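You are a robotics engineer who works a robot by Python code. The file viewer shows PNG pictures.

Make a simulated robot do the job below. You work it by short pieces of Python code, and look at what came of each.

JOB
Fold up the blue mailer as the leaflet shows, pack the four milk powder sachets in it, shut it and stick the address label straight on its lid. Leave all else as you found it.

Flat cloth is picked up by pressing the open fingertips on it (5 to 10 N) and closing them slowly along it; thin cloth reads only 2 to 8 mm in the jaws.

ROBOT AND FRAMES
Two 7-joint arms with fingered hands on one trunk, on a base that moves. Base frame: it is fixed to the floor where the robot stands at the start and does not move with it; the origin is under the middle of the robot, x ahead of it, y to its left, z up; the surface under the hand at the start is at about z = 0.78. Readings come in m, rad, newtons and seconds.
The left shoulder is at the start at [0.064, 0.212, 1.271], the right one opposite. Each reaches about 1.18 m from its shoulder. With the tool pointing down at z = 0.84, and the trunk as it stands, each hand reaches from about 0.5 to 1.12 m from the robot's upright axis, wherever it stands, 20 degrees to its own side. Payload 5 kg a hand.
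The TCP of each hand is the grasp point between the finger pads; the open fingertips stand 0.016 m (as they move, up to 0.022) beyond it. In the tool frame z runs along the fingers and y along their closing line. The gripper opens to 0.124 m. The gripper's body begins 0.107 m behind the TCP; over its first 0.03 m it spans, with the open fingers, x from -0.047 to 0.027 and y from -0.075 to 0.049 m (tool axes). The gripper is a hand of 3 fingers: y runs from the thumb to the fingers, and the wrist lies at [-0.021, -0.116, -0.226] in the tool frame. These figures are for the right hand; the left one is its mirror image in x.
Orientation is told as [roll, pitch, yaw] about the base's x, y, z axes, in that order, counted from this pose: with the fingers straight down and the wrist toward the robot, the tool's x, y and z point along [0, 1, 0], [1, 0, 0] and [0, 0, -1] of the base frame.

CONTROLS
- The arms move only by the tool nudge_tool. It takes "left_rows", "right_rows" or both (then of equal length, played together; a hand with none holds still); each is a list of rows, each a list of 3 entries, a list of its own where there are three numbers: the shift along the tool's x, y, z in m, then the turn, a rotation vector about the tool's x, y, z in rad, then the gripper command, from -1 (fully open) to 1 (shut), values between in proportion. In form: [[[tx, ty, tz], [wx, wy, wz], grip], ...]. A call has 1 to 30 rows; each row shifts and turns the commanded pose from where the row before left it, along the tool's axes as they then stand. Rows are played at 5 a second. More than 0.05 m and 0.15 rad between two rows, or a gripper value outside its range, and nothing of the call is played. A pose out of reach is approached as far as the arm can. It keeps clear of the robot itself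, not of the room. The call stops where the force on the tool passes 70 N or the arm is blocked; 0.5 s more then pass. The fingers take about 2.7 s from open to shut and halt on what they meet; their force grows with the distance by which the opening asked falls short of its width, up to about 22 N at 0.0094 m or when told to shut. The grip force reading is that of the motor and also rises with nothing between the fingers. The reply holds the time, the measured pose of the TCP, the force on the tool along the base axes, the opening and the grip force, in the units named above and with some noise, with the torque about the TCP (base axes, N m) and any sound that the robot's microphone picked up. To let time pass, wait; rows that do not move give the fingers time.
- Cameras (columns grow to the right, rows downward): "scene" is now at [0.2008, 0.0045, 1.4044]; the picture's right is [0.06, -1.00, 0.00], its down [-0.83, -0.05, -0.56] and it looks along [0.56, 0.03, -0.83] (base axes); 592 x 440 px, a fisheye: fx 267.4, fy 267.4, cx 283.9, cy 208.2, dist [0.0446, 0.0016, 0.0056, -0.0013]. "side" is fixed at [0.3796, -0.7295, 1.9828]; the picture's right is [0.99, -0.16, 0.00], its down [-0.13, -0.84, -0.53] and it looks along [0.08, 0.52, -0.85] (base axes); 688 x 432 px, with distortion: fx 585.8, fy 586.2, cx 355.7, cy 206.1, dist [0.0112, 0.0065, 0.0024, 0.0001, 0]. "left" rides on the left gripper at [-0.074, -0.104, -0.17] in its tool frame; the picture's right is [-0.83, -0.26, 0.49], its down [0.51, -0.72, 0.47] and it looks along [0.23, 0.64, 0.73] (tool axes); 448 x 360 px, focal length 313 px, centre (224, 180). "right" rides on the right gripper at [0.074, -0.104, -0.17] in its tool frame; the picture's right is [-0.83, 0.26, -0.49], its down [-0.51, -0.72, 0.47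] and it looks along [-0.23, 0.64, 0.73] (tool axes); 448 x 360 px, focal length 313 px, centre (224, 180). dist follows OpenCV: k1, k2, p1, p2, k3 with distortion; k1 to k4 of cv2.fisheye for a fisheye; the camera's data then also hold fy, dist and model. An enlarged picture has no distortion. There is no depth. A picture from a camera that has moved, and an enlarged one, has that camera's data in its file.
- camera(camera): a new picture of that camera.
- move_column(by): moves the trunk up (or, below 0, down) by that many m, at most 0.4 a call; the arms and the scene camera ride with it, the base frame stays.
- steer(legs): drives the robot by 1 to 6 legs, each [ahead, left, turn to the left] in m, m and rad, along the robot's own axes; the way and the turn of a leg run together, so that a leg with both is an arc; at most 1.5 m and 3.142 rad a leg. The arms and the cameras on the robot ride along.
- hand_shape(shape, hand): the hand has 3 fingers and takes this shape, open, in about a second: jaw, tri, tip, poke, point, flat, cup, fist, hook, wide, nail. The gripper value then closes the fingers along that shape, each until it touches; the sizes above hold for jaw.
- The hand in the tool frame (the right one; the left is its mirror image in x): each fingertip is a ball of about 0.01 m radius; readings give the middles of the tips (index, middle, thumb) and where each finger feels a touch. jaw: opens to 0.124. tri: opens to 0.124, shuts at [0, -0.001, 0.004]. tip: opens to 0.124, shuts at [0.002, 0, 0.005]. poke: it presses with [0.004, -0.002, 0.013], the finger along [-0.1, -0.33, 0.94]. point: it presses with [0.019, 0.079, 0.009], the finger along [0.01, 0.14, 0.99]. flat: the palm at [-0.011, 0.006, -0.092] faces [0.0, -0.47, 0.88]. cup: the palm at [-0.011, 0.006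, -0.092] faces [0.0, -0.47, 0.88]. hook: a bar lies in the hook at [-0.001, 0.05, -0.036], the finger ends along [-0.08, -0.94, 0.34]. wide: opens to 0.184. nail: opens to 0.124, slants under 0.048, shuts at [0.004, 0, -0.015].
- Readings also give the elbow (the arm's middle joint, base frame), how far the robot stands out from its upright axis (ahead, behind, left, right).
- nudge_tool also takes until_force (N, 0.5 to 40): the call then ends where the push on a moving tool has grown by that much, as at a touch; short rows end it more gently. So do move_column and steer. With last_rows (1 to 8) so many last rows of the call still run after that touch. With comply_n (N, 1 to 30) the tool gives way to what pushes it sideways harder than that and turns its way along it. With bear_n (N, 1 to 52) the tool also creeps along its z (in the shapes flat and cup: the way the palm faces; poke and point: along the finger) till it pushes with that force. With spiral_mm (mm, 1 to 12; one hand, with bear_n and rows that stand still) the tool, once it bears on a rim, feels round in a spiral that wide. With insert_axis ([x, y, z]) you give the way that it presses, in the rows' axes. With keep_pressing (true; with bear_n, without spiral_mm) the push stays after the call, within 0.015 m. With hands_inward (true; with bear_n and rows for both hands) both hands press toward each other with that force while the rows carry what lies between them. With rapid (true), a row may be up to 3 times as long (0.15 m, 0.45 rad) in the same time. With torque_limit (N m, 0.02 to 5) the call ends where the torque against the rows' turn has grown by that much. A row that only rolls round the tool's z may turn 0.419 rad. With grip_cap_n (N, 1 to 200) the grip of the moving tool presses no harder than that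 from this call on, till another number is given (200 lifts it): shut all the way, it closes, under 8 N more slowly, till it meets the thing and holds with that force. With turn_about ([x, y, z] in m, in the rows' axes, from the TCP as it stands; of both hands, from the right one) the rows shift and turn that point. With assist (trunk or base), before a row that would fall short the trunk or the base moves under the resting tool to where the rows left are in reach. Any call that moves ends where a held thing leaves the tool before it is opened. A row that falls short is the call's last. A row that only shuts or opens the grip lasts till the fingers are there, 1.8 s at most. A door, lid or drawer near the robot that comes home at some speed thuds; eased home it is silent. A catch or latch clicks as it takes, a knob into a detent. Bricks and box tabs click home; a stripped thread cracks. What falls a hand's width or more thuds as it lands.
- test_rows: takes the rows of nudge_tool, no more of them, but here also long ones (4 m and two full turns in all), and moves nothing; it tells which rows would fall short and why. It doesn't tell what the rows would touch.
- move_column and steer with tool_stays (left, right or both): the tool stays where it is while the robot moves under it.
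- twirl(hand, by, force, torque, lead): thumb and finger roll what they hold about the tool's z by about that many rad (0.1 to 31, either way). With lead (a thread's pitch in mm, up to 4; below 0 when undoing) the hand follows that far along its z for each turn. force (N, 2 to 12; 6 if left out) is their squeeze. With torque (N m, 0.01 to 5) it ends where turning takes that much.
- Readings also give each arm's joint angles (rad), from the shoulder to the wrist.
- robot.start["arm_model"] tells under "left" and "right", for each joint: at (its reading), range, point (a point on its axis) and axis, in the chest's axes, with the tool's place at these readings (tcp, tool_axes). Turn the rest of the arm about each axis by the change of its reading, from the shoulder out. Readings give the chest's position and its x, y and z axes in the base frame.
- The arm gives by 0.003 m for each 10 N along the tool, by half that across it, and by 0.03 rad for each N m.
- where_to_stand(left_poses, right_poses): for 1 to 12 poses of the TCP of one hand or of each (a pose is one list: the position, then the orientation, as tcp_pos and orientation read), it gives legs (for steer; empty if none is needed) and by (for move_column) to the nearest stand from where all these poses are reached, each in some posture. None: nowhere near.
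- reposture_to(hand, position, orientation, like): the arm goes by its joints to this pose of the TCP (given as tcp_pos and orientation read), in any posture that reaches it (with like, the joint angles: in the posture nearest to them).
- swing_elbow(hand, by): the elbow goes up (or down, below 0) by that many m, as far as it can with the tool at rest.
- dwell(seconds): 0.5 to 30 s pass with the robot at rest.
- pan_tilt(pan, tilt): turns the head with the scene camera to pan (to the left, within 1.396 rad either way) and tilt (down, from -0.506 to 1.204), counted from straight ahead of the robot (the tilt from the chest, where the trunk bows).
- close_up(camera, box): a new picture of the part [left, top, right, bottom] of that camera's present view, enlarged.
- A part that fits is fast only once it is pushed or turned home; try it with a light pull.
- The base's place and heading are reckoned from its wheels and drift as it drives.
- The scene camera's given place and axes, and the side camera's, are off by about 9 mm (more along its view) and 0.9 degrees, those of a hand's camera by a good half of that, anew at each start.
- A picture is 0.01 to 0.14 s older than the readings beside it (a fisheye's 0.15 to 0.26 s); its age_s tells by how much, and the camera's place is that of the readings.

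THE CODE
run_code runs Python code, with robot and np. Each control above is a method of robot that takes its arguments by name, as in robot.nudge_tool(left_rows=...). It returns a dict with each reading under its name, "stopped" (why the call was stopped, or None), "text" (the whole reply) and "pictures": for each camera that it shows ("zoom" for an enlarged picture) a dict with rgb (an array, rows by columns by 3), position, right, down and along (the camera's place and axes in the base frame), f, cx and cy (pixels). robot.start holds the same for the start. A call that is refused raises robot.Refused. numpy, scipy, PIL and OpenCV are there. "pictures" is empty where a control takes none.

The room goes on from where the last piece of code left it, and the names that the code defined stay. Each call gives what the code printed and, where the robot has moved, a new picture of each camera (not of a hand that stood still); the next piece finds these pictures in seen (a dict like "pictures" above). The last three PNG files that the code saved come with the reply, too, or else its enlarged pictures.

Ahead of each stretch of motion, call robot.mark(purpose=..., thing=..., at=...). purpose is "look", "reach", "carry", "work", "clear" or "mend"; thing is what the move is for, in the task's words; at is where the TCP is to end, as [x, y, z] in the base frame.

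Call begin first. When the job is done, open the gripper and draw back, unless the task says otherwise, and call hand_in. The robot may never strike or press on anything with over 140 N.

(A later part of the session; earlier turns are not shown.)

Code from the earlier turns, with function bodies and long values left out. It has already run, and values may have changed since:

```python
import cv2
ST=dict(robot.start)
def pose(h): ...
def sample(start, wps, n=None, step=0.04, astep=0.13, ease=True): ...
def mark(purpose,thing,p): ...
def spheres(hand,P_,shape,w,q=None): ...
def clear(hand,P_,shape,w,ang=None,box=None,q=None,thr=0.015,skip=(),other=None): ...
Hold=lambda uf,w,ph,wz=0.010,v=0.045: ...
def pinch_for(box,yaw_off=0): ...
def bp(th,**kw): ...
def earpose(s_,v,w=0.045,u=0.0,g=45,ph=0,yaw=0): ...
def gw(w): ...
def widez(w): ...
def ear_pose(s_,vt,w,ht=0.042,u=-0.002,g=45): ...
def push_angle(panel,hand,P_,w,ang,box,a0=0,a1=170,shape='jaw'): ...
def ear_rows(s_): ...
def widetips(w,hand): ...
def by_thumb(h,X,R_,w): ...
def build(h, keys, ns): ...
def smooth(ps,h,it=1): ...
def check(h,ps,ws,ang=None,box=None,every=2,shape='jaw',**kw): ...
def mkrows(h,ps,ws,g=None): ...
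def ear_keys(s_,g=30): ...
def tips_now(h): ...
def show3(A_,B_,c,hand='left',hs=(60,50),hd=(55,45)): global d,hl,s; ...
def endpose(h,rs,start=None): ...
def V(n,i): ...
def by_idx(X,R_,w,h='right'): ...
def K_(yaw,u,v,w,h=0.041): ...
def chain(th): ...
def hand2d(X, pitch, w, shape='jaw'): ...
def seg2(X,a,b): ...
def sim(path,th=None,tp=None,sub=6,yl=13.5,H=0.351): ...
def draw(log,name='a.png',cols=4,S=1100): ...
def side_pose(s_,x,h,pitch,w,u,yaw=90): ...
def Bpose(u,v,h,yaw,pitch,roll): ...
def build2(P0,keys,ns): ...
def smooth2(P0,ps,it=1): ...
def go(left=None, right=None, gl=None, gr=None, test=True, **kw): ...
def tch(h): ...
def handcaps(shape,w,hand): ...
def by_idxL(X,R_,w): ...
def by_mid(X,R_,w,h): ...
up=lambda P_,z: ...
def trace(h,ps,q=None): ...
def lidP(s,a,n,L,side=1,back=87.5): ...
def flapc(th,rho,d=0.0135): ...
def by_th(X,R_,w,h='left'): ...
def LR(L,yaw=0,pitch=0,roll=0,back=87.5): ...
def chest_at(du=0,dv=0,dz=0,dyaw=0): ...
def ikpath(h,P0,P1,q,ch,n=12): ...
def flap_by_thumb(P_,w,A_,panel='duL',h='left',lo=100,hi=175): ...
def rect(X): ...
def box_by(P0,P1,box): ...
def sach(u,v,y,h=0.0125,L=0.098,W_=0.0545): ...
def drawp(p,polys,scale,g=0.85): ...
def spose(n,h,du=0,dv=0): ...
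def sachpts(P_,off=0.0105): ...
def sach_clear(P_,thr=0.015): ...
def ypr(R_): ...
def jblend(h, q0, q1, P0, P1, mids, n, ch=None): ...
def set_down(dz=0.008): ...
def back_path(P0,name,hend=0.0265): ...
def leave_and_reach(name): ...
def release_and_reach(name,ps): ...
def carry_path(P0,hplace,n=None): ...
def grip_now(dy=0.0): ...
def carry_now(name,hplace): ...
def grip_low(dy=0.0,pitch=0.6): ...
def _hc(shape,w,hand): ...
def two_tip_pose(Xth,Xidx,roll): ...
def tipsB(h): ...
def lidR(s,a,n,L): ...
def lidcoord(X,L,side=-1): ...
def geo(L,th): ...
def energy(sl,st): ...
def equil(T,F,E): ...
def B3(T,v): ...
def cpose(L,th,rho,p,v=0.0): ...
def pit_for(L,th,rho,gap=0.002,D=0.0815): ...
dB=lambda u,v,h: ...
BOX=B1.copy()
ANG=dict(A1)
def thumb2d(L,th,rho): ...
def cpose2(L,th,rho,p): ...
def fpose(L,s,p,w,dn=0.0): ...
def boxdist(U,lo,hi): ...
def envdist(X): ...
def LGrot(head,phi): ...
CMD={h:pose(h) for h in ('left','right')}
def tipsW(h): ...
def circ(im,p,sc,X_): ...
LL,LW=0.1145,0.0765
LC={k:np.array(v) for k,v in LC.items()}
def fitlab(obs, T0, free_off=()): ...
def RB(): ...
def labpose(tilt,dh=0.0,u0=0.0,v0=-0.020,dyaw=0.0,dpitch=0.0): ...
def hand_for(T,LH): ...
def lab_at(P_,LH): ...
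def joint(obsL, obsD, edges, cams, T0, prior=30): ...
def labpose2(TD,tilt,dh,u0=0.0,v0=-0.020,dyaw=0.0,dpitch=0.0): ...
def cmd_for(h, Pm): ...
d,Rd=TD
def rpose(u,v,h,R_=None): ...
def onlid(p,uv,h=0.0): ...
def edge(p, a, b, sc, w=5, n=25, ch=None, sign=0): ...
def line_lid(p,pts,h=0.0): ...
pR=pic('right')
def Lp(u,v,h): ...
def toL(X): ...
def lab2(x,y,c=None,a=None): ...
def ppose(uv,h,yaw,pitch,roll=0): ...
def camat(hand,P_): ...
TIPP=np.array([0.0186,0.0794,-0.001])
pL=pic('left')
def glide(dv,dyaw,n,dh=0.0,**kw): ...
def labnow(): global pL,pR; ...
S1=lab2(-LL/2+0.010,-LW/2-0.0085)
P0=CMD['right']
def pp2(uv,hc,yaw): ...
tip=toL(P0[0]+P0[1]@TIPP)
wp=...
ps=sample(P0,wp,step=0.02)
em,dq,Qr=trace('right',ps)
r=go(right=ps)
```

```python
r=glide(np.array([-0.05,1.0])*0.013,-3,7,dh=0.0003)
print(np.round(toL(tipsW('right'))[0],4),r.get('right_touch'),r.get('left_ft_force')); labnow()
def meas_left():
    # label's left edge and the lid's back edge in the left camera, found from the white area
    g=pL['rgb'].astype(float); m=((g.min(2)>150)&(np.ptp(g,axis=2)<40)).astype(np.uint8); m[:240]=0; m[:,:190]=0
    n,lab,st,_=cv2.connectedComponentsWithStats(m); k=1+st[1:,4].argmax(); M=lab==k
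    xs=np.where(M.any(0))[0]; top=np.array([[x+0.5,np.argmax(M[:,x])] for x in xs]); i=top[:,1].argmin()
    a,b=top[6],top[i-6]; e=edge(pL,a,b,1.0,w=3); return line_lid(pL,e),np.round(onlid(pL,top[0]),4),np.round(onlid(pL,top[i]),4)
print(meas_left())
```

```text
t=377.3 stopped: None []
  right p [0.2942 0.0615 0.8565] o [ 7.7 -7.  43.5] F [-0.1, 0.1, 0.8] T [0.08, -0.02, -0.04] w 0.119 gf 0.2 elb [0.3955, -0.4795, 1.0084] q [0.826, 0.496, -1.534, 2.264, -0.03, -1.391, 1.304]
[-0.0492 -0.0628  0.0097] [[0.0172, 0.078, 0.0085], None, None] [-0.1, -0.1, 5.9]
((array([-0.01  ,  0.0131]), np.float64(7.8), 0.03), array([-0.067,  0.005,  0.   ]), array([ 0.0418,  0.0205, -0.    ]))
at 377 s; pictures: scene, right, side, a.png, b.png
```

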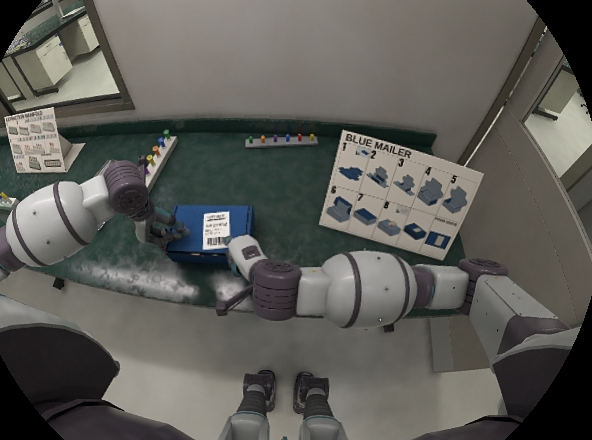

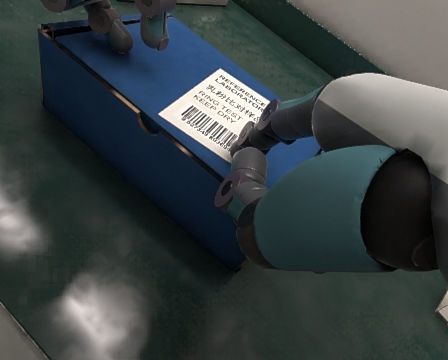

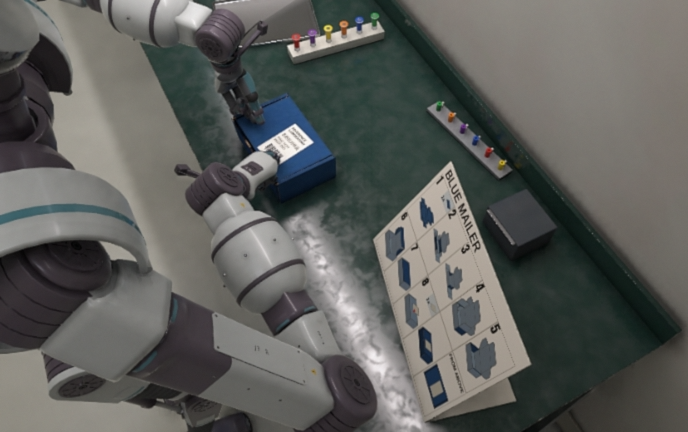

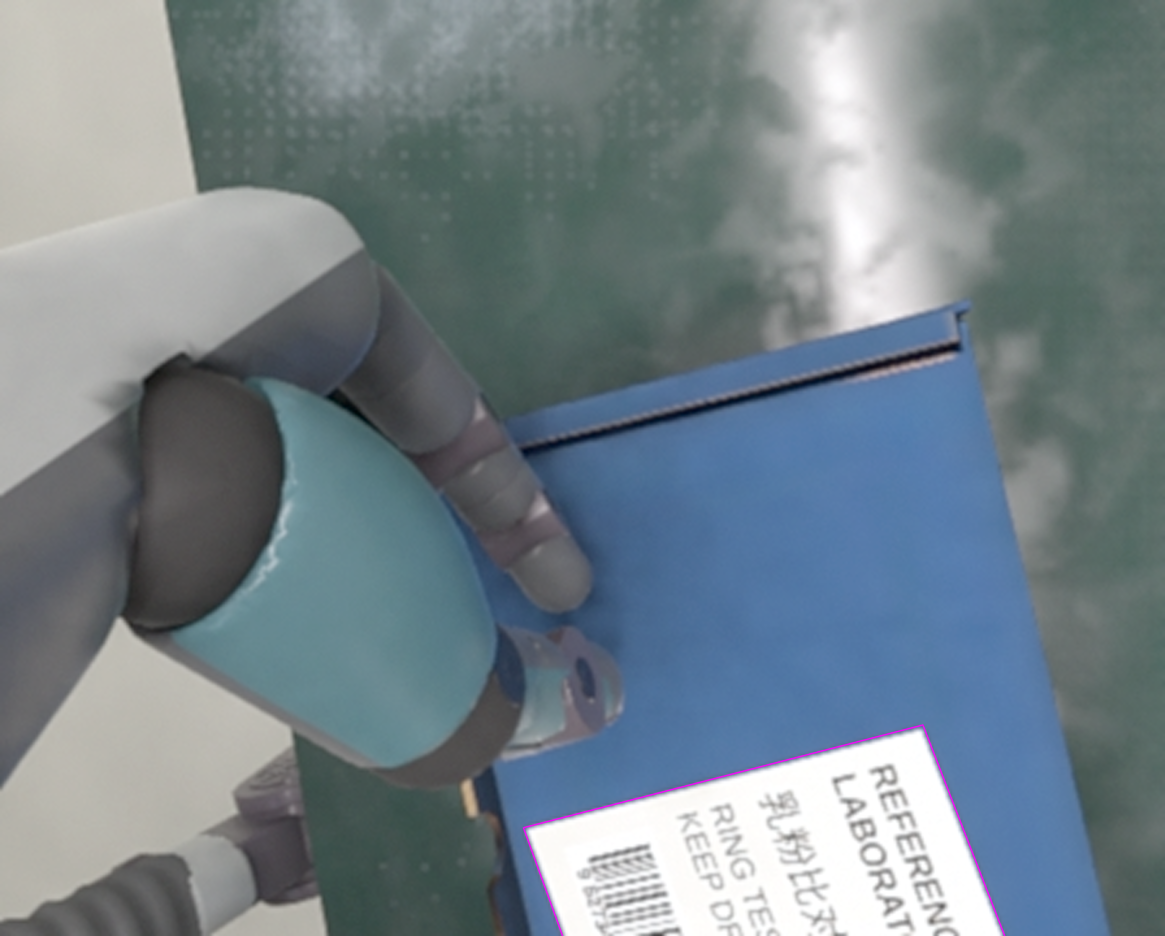

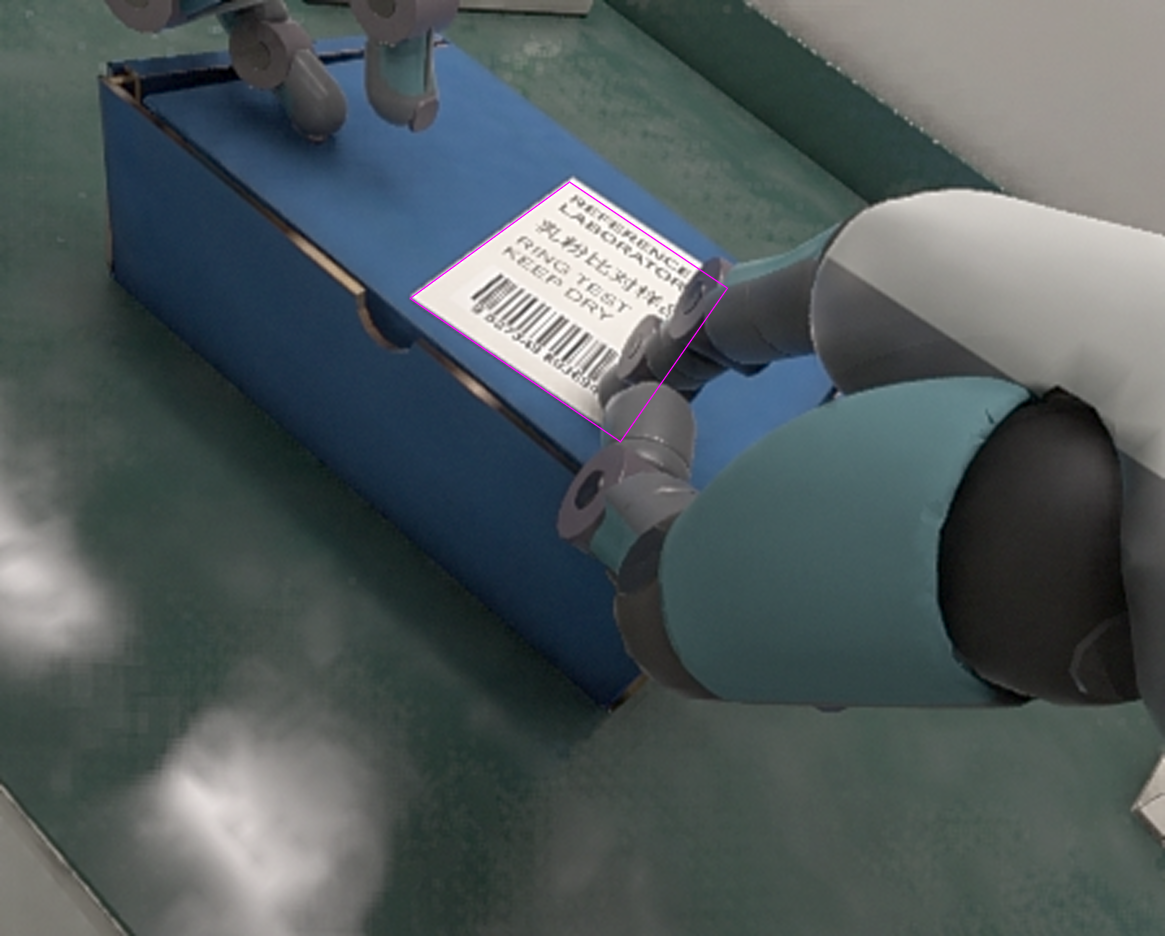

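```python
P0=CMD['right']; tip=toL(P0[0]+P0[1]@TIPP); print(tip)
wp=[pp2(tip[:2]+np.array([0,-0.002]),0.0125,22),pp2(S1+np.array([0,0.002]),0.0125,24),pp2(S1+np.array([0,0.001]),0.0075,24)]
mark('mend','address label',wp[-1][0])
r=go(right=build2(P0,wp,[1,2,2]),test=False)
P0=CMD['right']; t0=P0[0]+P0[1]@TIPP
ps=[P0]*3+[(P0[0]+Rd@np.array([0,0.002*i,0]),P0[1]) for i in range(1,7)]
r=go(right=ps,test=False,bear_n=3)
print(np.round(toL(tipsW('right'))[0],4),r.get('right_touch'),r.get('left_ft_force'),r.get('sound')); labnow(); print(meas_left(),line_lid(pL,edge(pL,(980,380),(1108,920),2.6,w=5,ch=2)))
```

```text
[-0.0475 -0.0642  0.0083]
t=378.8 stopped: None []
  right p [0.3012 0.0479 0.8564] o [ 7.3 -6.6 46.5] F [-0.6, 0.7, 1.1] T [0.11, -0.06, -0.02] w 0.0001 gf 0.2 elb [0.406, -0.4975, 1.0264] q [0.843, 0.548, -1.529, 2.278, 0.014, -1.325, 1.26]
t=380.9 stopped: None []
  right p [0.2991 0.0585 0.8561] o [ 7.4 -6.8 46.4] F [0.7, 0.5, 1.0] T [0.07, -0.07, -0.08] w 0.0001 gf 0.1 elb [0.4038, -0.4826, 1.0176] q [0.84, 0.518, -1.527, 2.264, 0.009, -1.34, 1.258]
CMD re-synced
[-0.0488 -0.0637  0.0068] [[0.0188, 0.0774, 0.0083], None, None] [0.4, 0.3, 4.5] None
((array([-0.0097,  0.0132]), np.float64(7.86), 0.05), array([-0.067 ,  0.0052,  0.    ]), array([0.0423, 0.0206, 0.    ])) (array([0.0751, 0.0363]), np.float64(90.47), 0.31)
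at 381 s; pictures: scene, right, side, a.png, b.png
```

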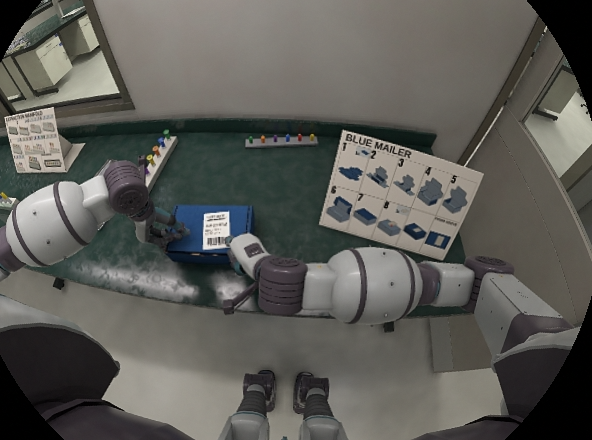

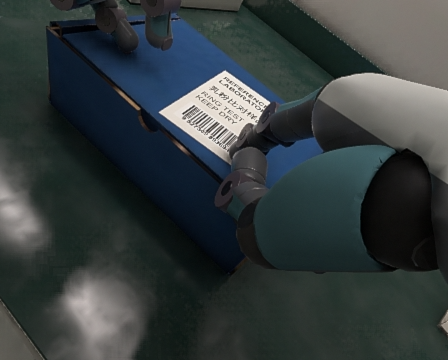

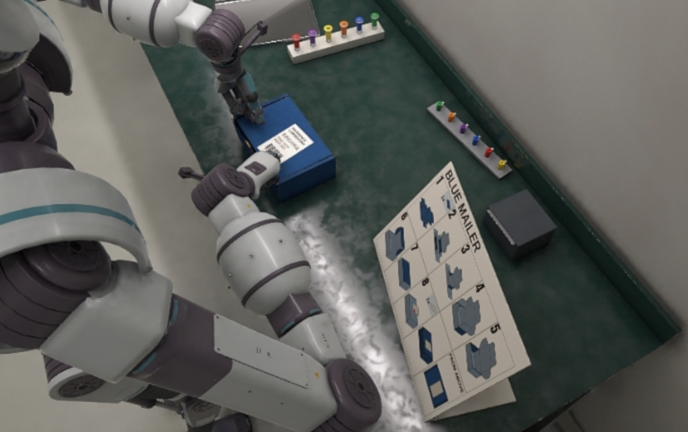

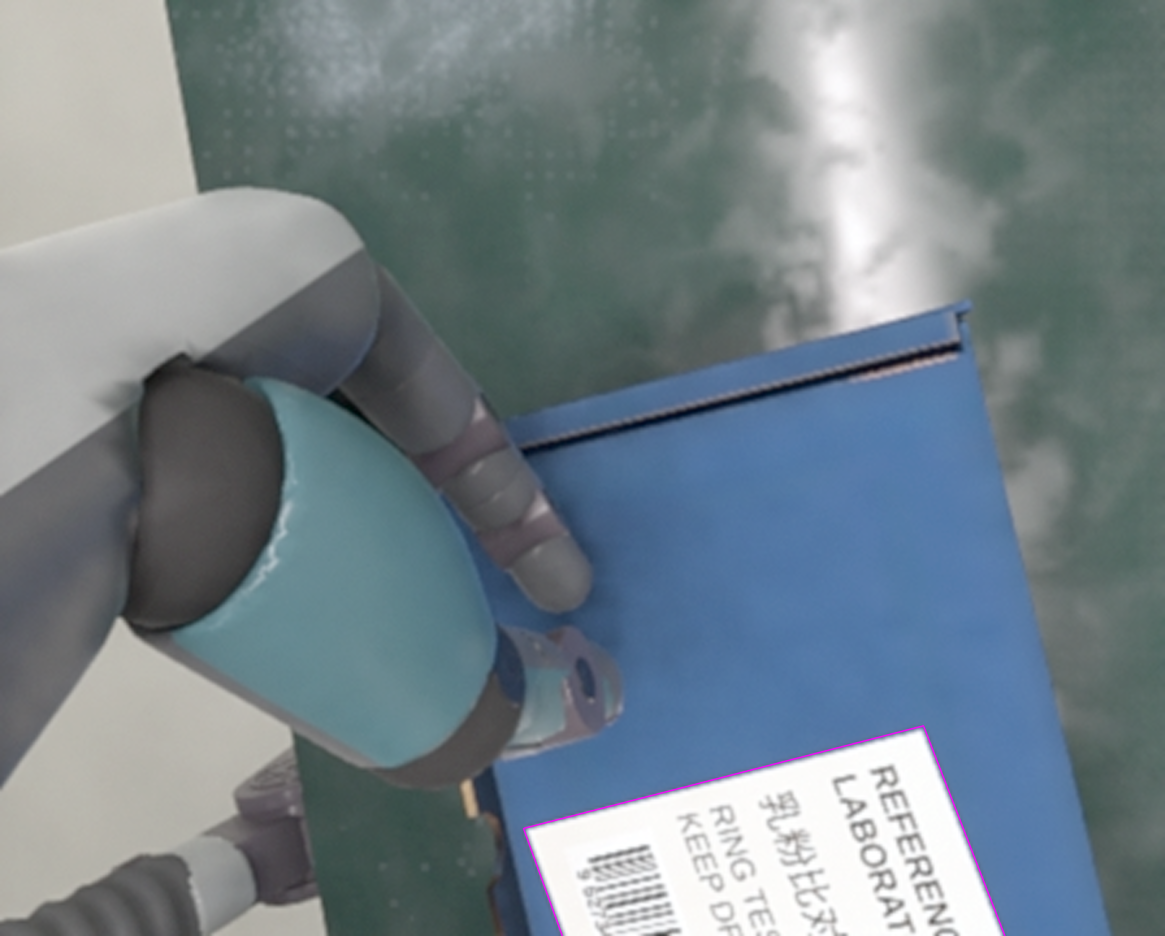

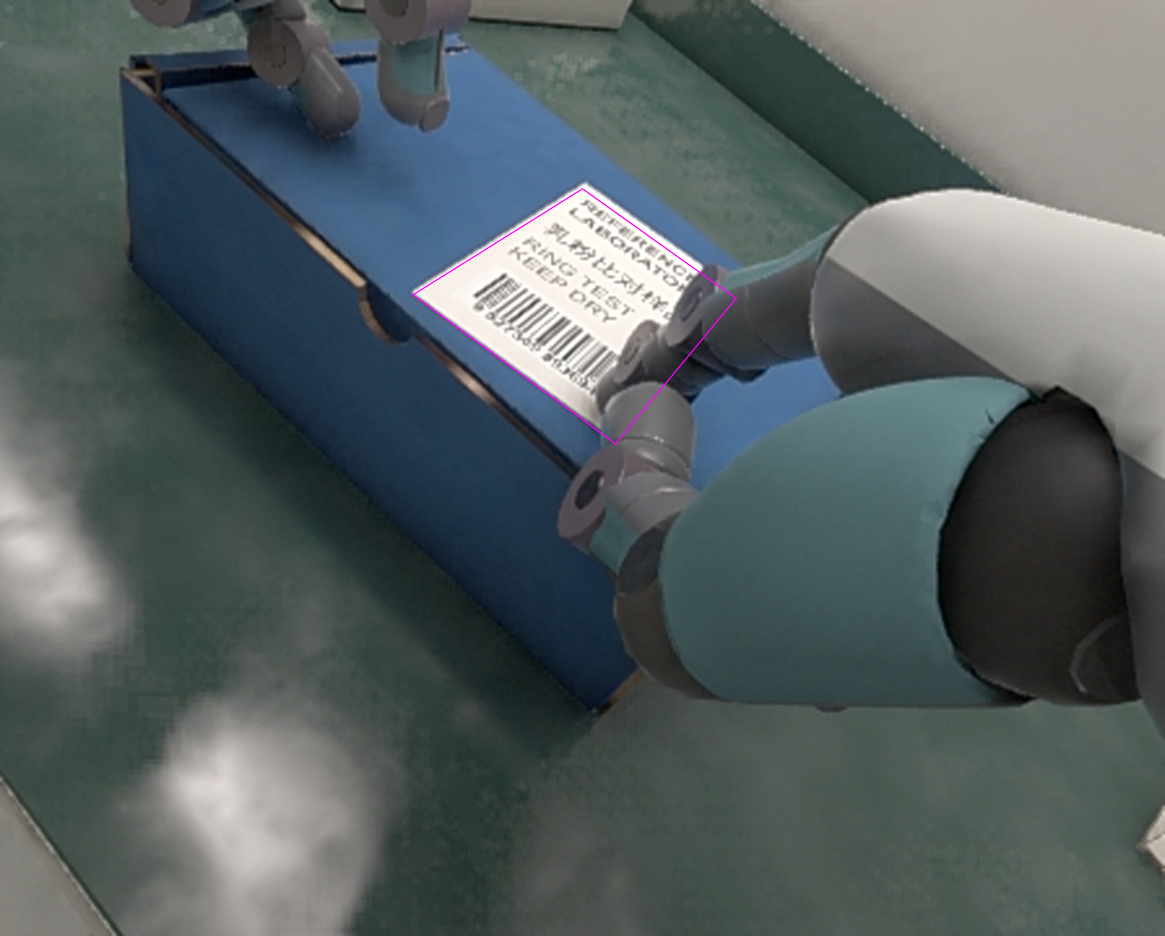

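```python
P0=CMD['right']
ps=[(P0[0]+Rd@np.array([0,0,-0.001*i]),P0[1]) for i in (1.2,2.4,3.5,3.5,3.5)]
r=go(right=ps,test=False); print(np.round(toL(tipsW('right'))[0],4),r.get('right_mean force'),r.get('left_mean force'))
if r['right_ft_force'][2]<12:
    P0=CMD['right']; ps=[(P0[0]+Rd@np.array([0,0.002*i,0]),P0[1]) for i in (1,2,3,4,4,4)]
    r=go(right=ps,test=False); print(np.round(toL(tipsW('right'))[0],4),np.round(Rd.T@np.array(r.get('right_mean force')),1),np.round(Rd.T@np.array(r.get('left_mean force')),1),r.get('sound'))
labnow(); print(meas_left(),line_lid(pL,edge(pL,(980,380),(1108,920),2.6,w=5,ch=2)))
```

```text
t=382.0 stopped: None []
  right p [0.2996 0.0581 0.8551] o [ 7.4 -7.2 46.5] F [-0.3, -0.5, 4.4] T [0.31, -0.22, 0.01] w 0.1191 gf 0.0 elb [0.4008, -0.4853, 1.0203] q [0.834, 0.52, -1.529, 2.26, -0.002, -1.328, 1.26]
[-0.0478 -0.0648  0.0075] [-0.36, -0.29, 4.52] [-0.08, 0.05, 4.43]
t=383.4 stopped: None []
  right p [0.2958 0.0637 0.8556] o [ 7.5 -7.3 46.2] F [-0.1, -2.6, 5.7] T [0.38, -0.2, -0.13] w 0.1191 gf 0.1 elb [0.4005, -0.4788, 1.0176] q [0.831, 0.504, -1.527, 2.251, -0.01, -1.339, 1.262]
[-0.049  -0.0597  0.0073] [-0.5 -2.8  5.7] [0.4 0.3 4.8] None
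((array([-0.0097,  0.0131]), np.float64(7.79), 0.05), array([-0.067,  0.005,  0.   ]), array([0.0423, 0.0204, 0.    ])) (array([0.0751, 0.0361]), np.float64(90.47), 0.36)
at 383 s; pictures: scene, right, side, a.png, b.png
```

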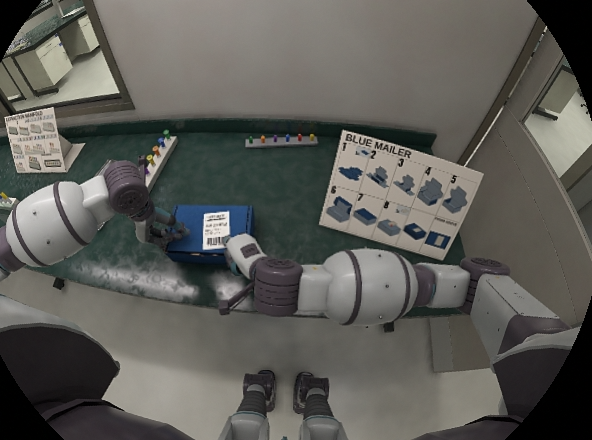

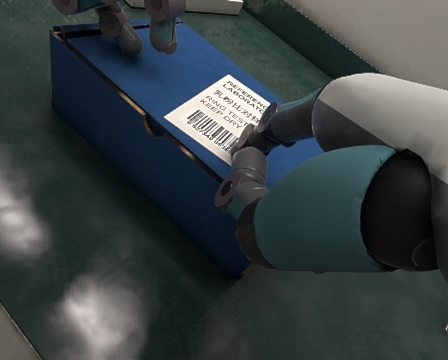

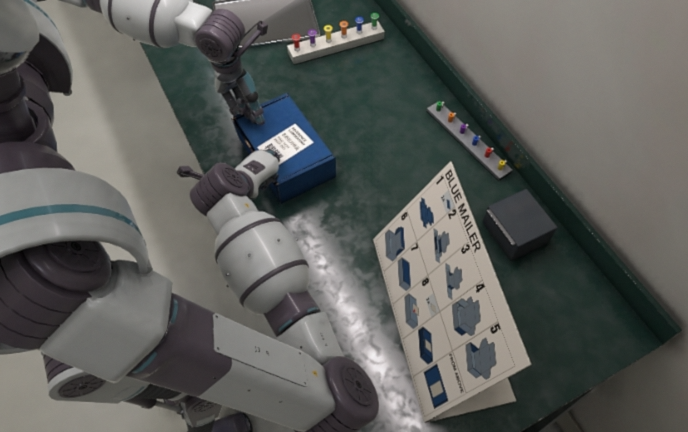

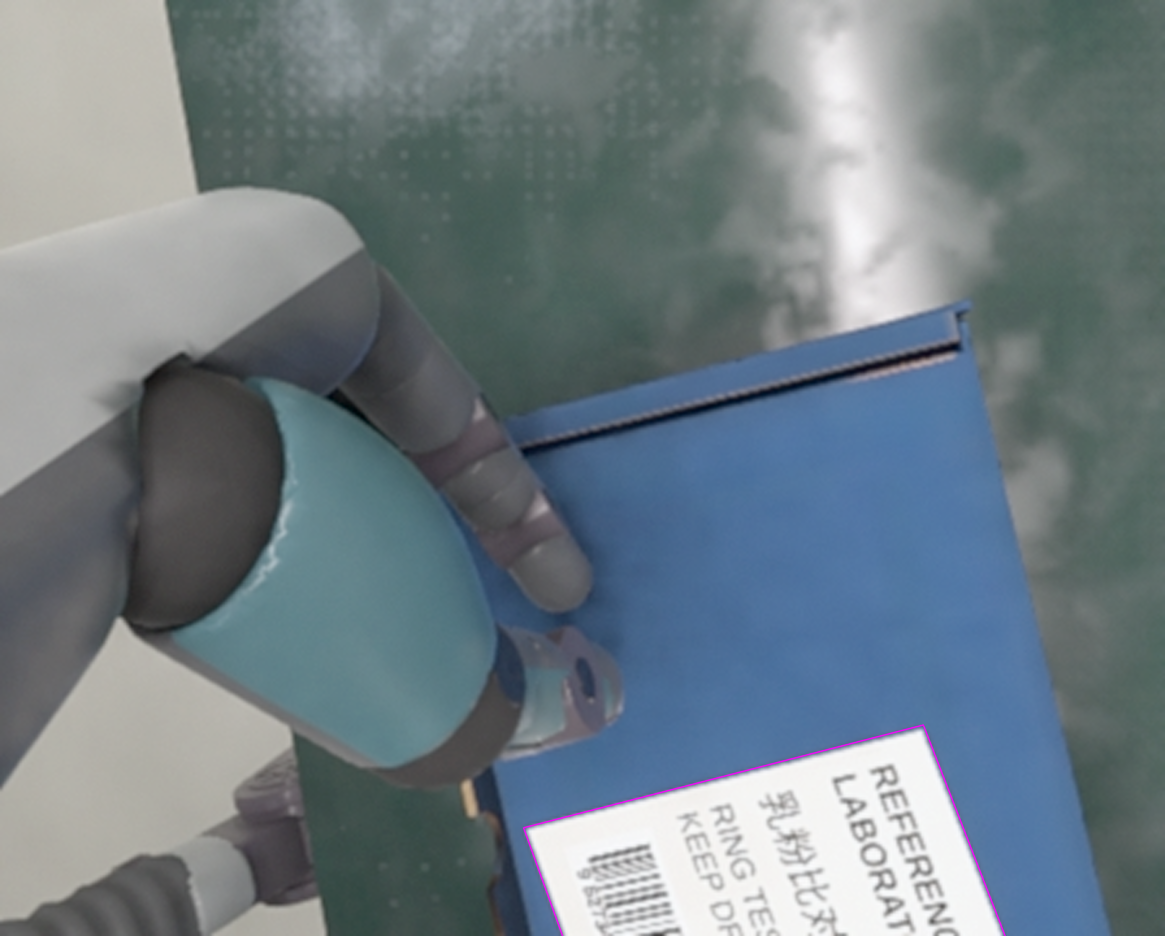

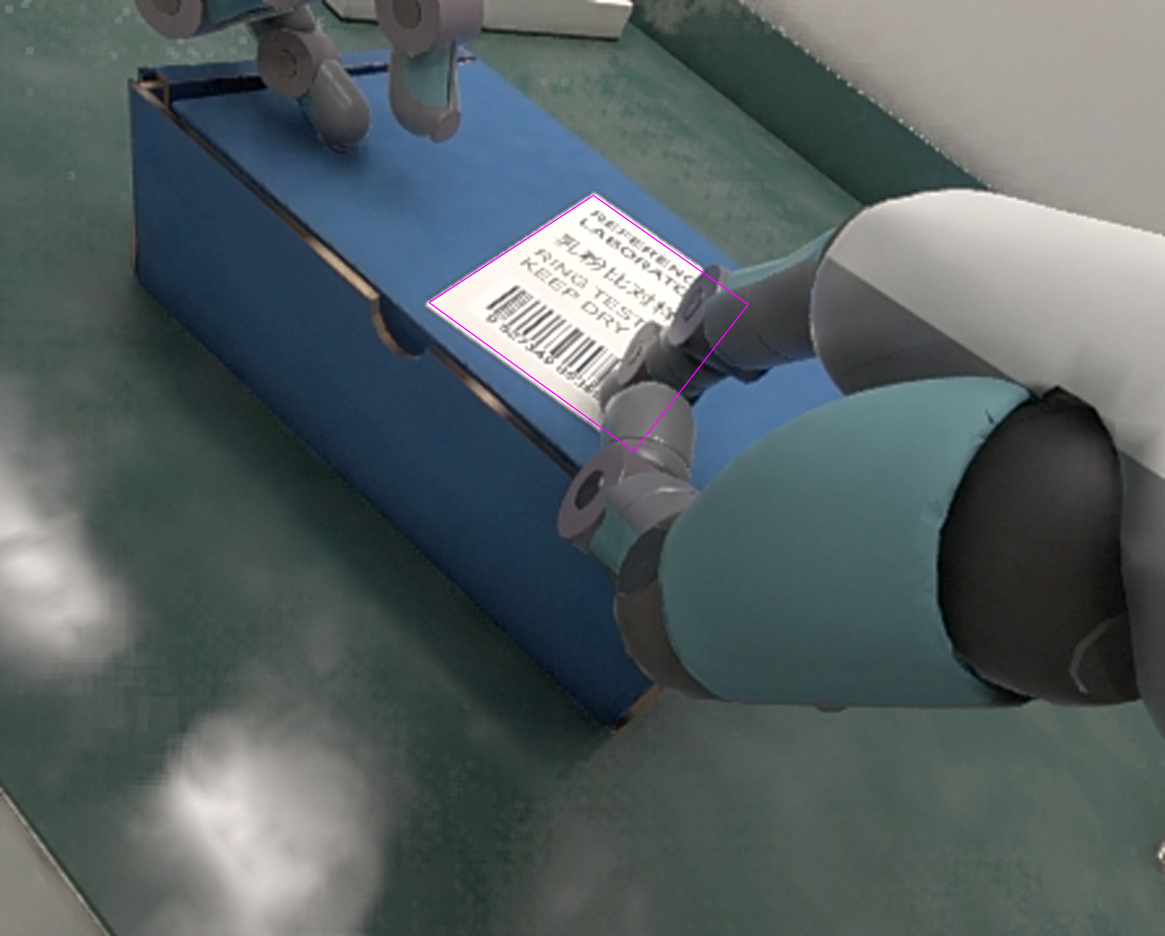

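```python
P0=CMD['right']
ps=[(P0[0]+Rd@np.array([0,0,-0.001*i]),P0[1]) for i in (2,4,6,7,7,7)]
r=go(right=ps,test=False); print(np.round(toL(tipsW('right'))[0],4),np.round(Rd.T@np.array(r.get('right_mean force')),1),np.round(Rd.T@np.array(r.get('left_mean force')),1),ST['right_fingertips'])
if r['right_ft_force'][2]<20 and r['left_mean force'][2]>1.5:
    P0=CMD['right']; ps=[(P0[0]+Rd@np.array([0,0.003*i,0]),P0[1]) for i in (1,2,3,4,4,4)]
    r=go(right=ps,test=False); print(np.round(toL(tipsW('right'))[0],4),np.round(Rd.T@np.array(r.get('right_mean force')),1),np.round(Rd.T@np.array(r.get('left_mean force')),1),r.get('sound'))
labnow(); print(meas_left(),line_lid(pL,edge(pL,(980,380),(1108,920),2.6,w=5,ch=2)))
```

```text
t=385.1 stopped: None []
  right p [0.2967 0.066  0.851 ] o [ 7.8 -8.5 46.2] F [-1.0, -3.4, 12.9] T [0.92, -0.58, -0.12] w 0.0003 gf 0.1 elb [0.3953, -0.4849, 1.0113] q [0.819, 0.51, -1.529, 2.246, -0.04, -1.316, 1.267]
[-0.0476 -0.0561  0.0054] [-1.9 -3.5 12.2] [1.1 0.5 4.5] [[0.0197, 0.0787, -0.0008], [-0.0133, -0.009, -0.0691], [0.0229, 0.0373, -0.0323]]
t=386.7 stopped: None []
  right p [0.2937 0.0776 0.8519] o [ 7.8 -8.8 45.7] F [2.0, -5.7, 13.7] T [0.97, -0.58, -0.43] w 0.1187 gf 0.1 elb [0.3959, -0.4711, 1.0089] q [0.824, 0.48, -1.536, 2.232, -0.049, -1.335, 1.278]
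[-0.046  -0.0457  0.0066] [-0.4 -6.1 13.9] [0.6 0.6 3.9] None
((array([-0.011 ,  0.0135]), np.float64(7.72), 0.08), array([-0.0683,  0.0051, -0.    ]), array([ 0.0411,  0.0207, -0.    ])) (array([0.0742, 0.0365]), np.float64(90.41), 0.36)
at 387 s; pictures: scene, right, side, a.png, b.png
```

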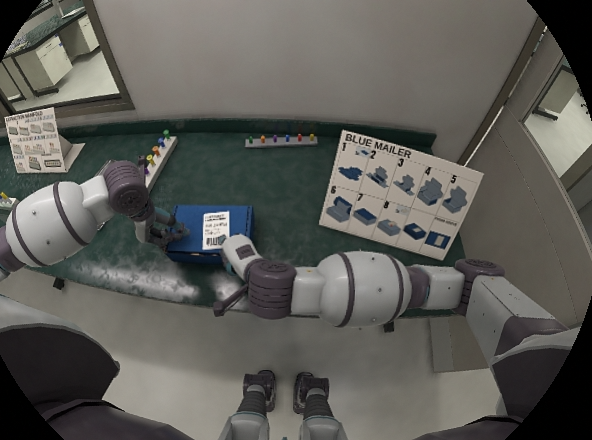

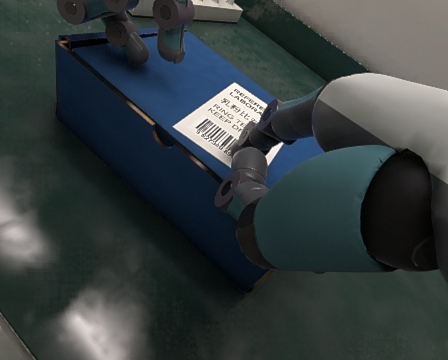

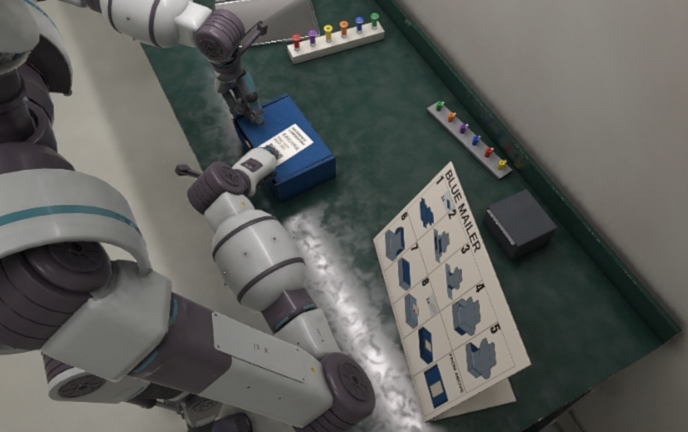

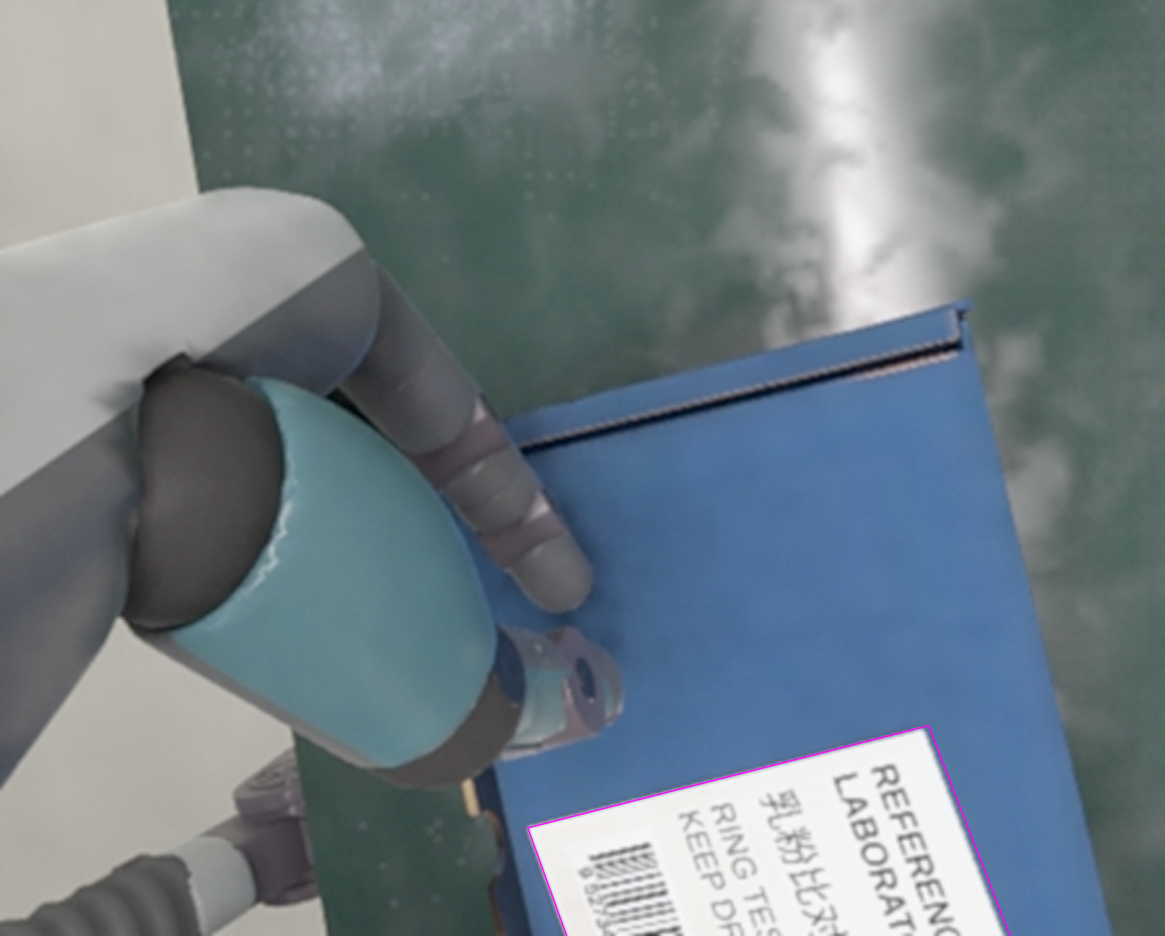

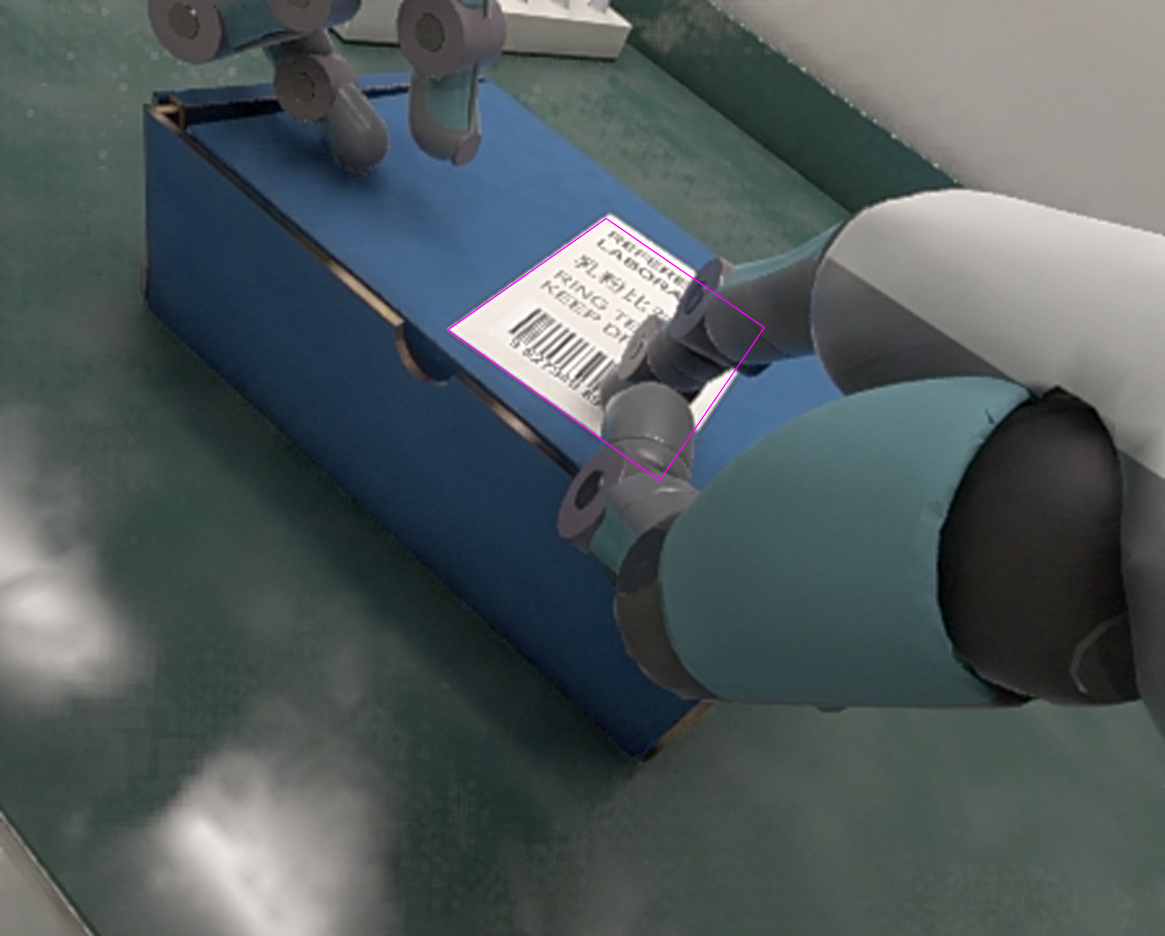

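```python
P0=CMD['right']; tip=toL(P0[0]+P0[1]@TIPP); print(tip); hc=tip[2]+0.0065
def sp(x,y,h): uv=lab2(x,y); return Lp(uv[0],uv[1],h)-P0[1]@TIPP,P0[1]
wp=[sp(-0.043,0.0,hc),sp(-0.043,0.030,hc),sp(-0.014,0.028,hc+0.001),sp(-0.014,-0.030,hc),sp(0.014,-0.028,hc+0.001),sp(0.014,0.032,hc),sp(0.03,0.046,hc+0.002),sp(0.044,0.049,hc+0.002)]
ps=smooth2(P0,sample(P0,wp,step=0.011)); em,dq,Qr=trace('right',ps); oth=spheres('left',pose('left'),'jaw',0.01,ST['left_joint angles'])
cl=[[c_ for c_ in clear('right',P_,'point',0,None,None,q_,other=oth)] for P_,q_ in zip(ps,Qr)]; print(len(ps),em,[c_ for c_ in cl if c_])
def mind(P_):
    X,rs,ns=spheres('right',P_,'point',0); return (np.linalg.norm(X[:,None]-oth[0][None],axis=2)-oth[1]-rs[:,None]).min()
if min(mind(P_) for P_ in ps)>0.012:
    mark('work','address label',ps[-1][0])
    r=go(right=ps); print(np.round(toL(tipsW('right'))[0],4),np.round(Rd.T@np.array(r['right_ft_force']),1),np.round(Rd.T@np.array(r['left_ft_force']),1),r.get('sound'))
    labnow()
```

```text
[-0.0469 -0.0443 -0.0023]
25 0.00013675727468919074 [['OTHER/idx0 33'], ['OTHER/idx0 32']]
t=392.2 stopped: None []
  right p [0.3319 0.1751 0.8591] o [ 7.4 -7.5 46.6] F [-2.7, -1.9, 6.6] T [0.44, -0.26, 0.09] w 0.1187 gf 0.1 elb [0.4127, -0.3809, 1.0142] q [0.909, 0.305, -1.473, 2.018, 0.096, -1.304, 1.213]
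[0.0233 0.0302 0.0088] [-3.  -0.7  6.7] [ 0.4 -0.2  5.7] None
at 392 s; pictures: scene, right, side, a.png, b.png
```

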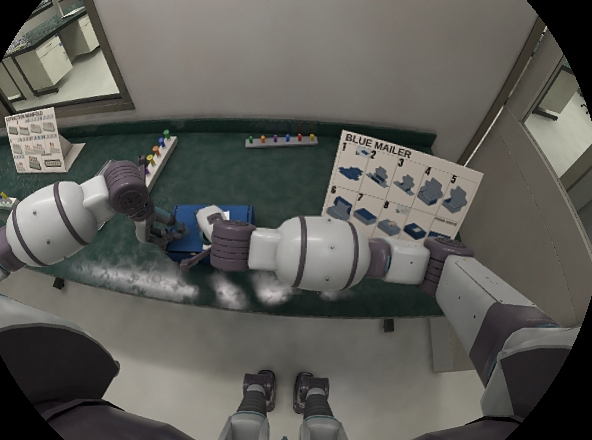

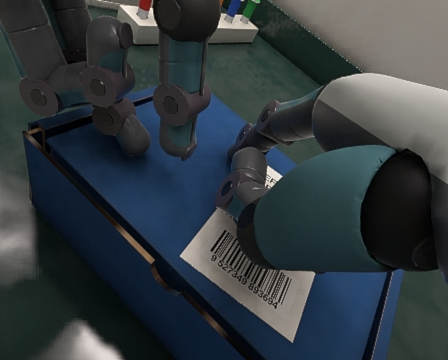

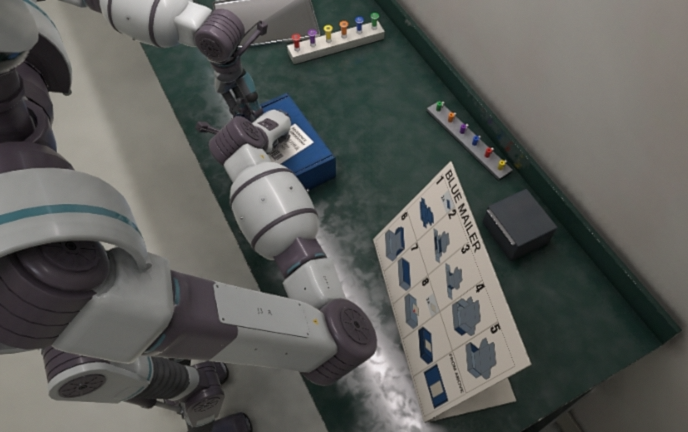

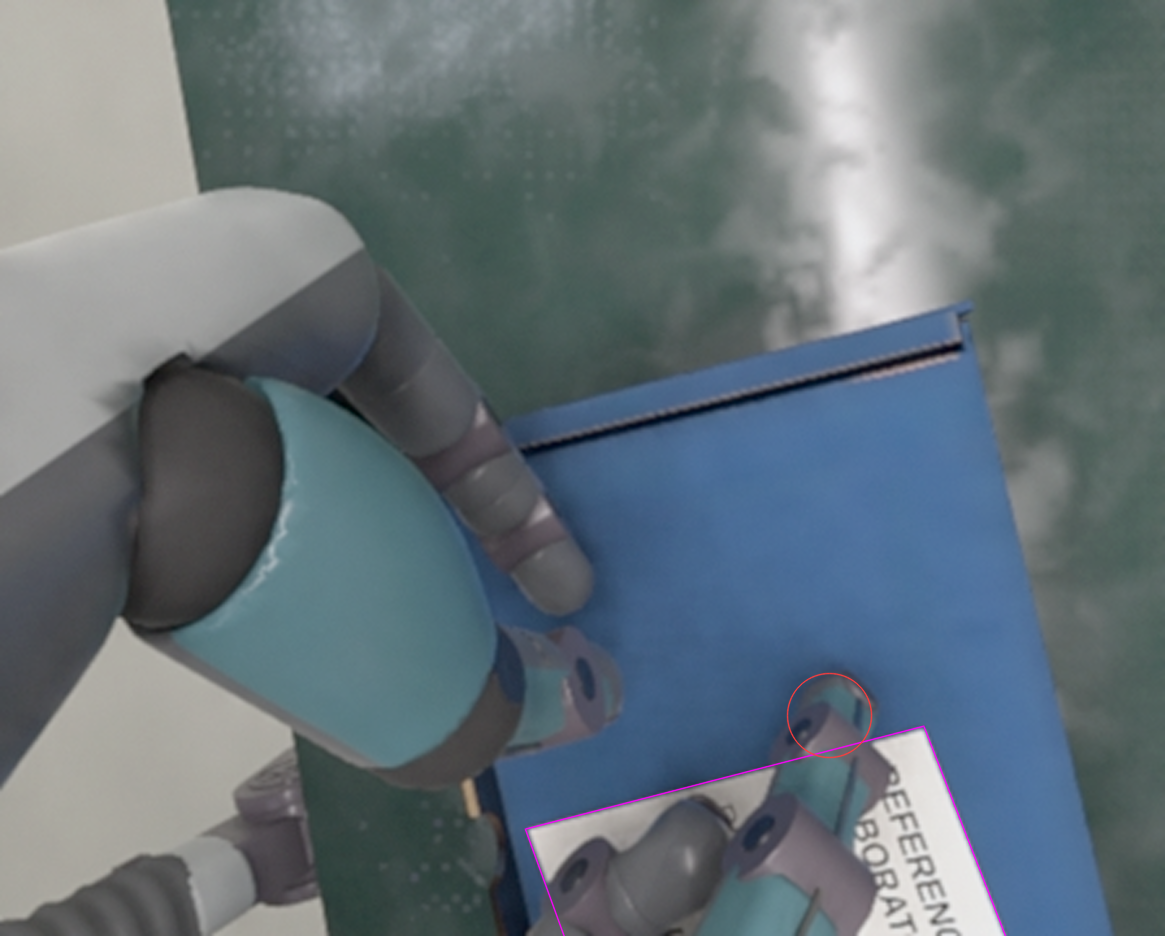

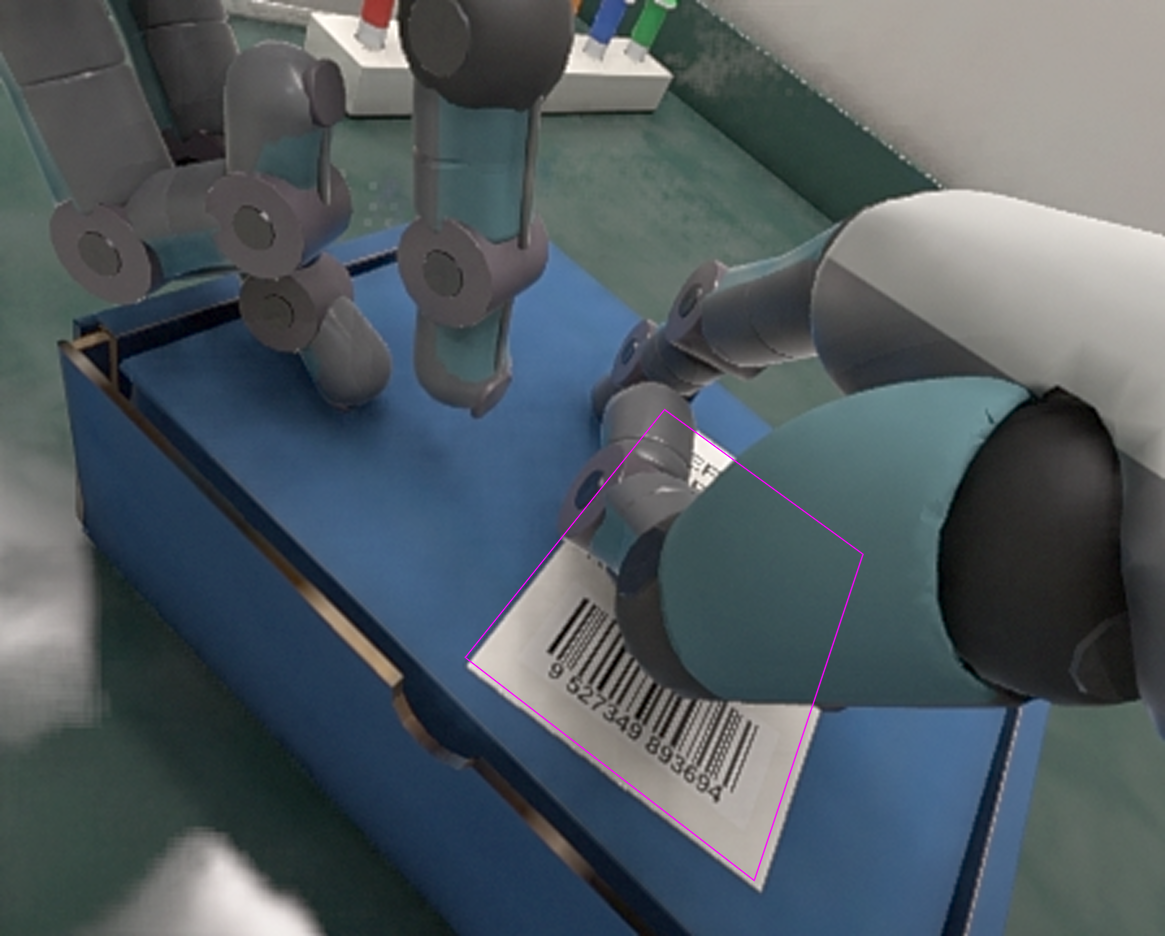

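```python
P0=CMD['right']
offs=[[0.001,-0.001,-0.003],[0.002,-0.004,-0.005],[0.003,-0.008,-0.006],[0.004,-0.012,-0.006],[0.005,-0.016,-0.006],[0.006,-0.020,-0.006],[0.006,-0.023,-0.006]]
ps=[(P0[0]+Rd@np.array(o),P0[1]) for o in offs]
mark('work','address label',ps[-1][0])
r=go(right=ps,test=False); print(np.round(toL(tipsW('right'))[0],4),np.round(Rd.T@np.array(r['right_ft_force']),1),np.round(Rd.T@np.array(r['left_ft_force']),1),r.get('sound'),r.get('right_touch'))
labnow()
```

```text
t=394.1 stopped: None []
  right p [0.3466 0.1604 0.8544] o [ 7.6 -8.  47. ] F [-0.8, 4.0, 8.1] T [0.63, -0.37, 0.22] w 0.0001 gf 0.1 elb [0.4207, -0.4011, 1.021] q [0.915, 0.354, -1.473, 2.03, 0.101, -1.258, 1.21]
[0.038  0.0129 0.0078] [1.  4.  8.1] [-0.2  0.2  4.8] None [[0.0185, 0.0815, 0.0047], None, None]
at 394 s; pictures: scene, right, side, a.png, b.png
```

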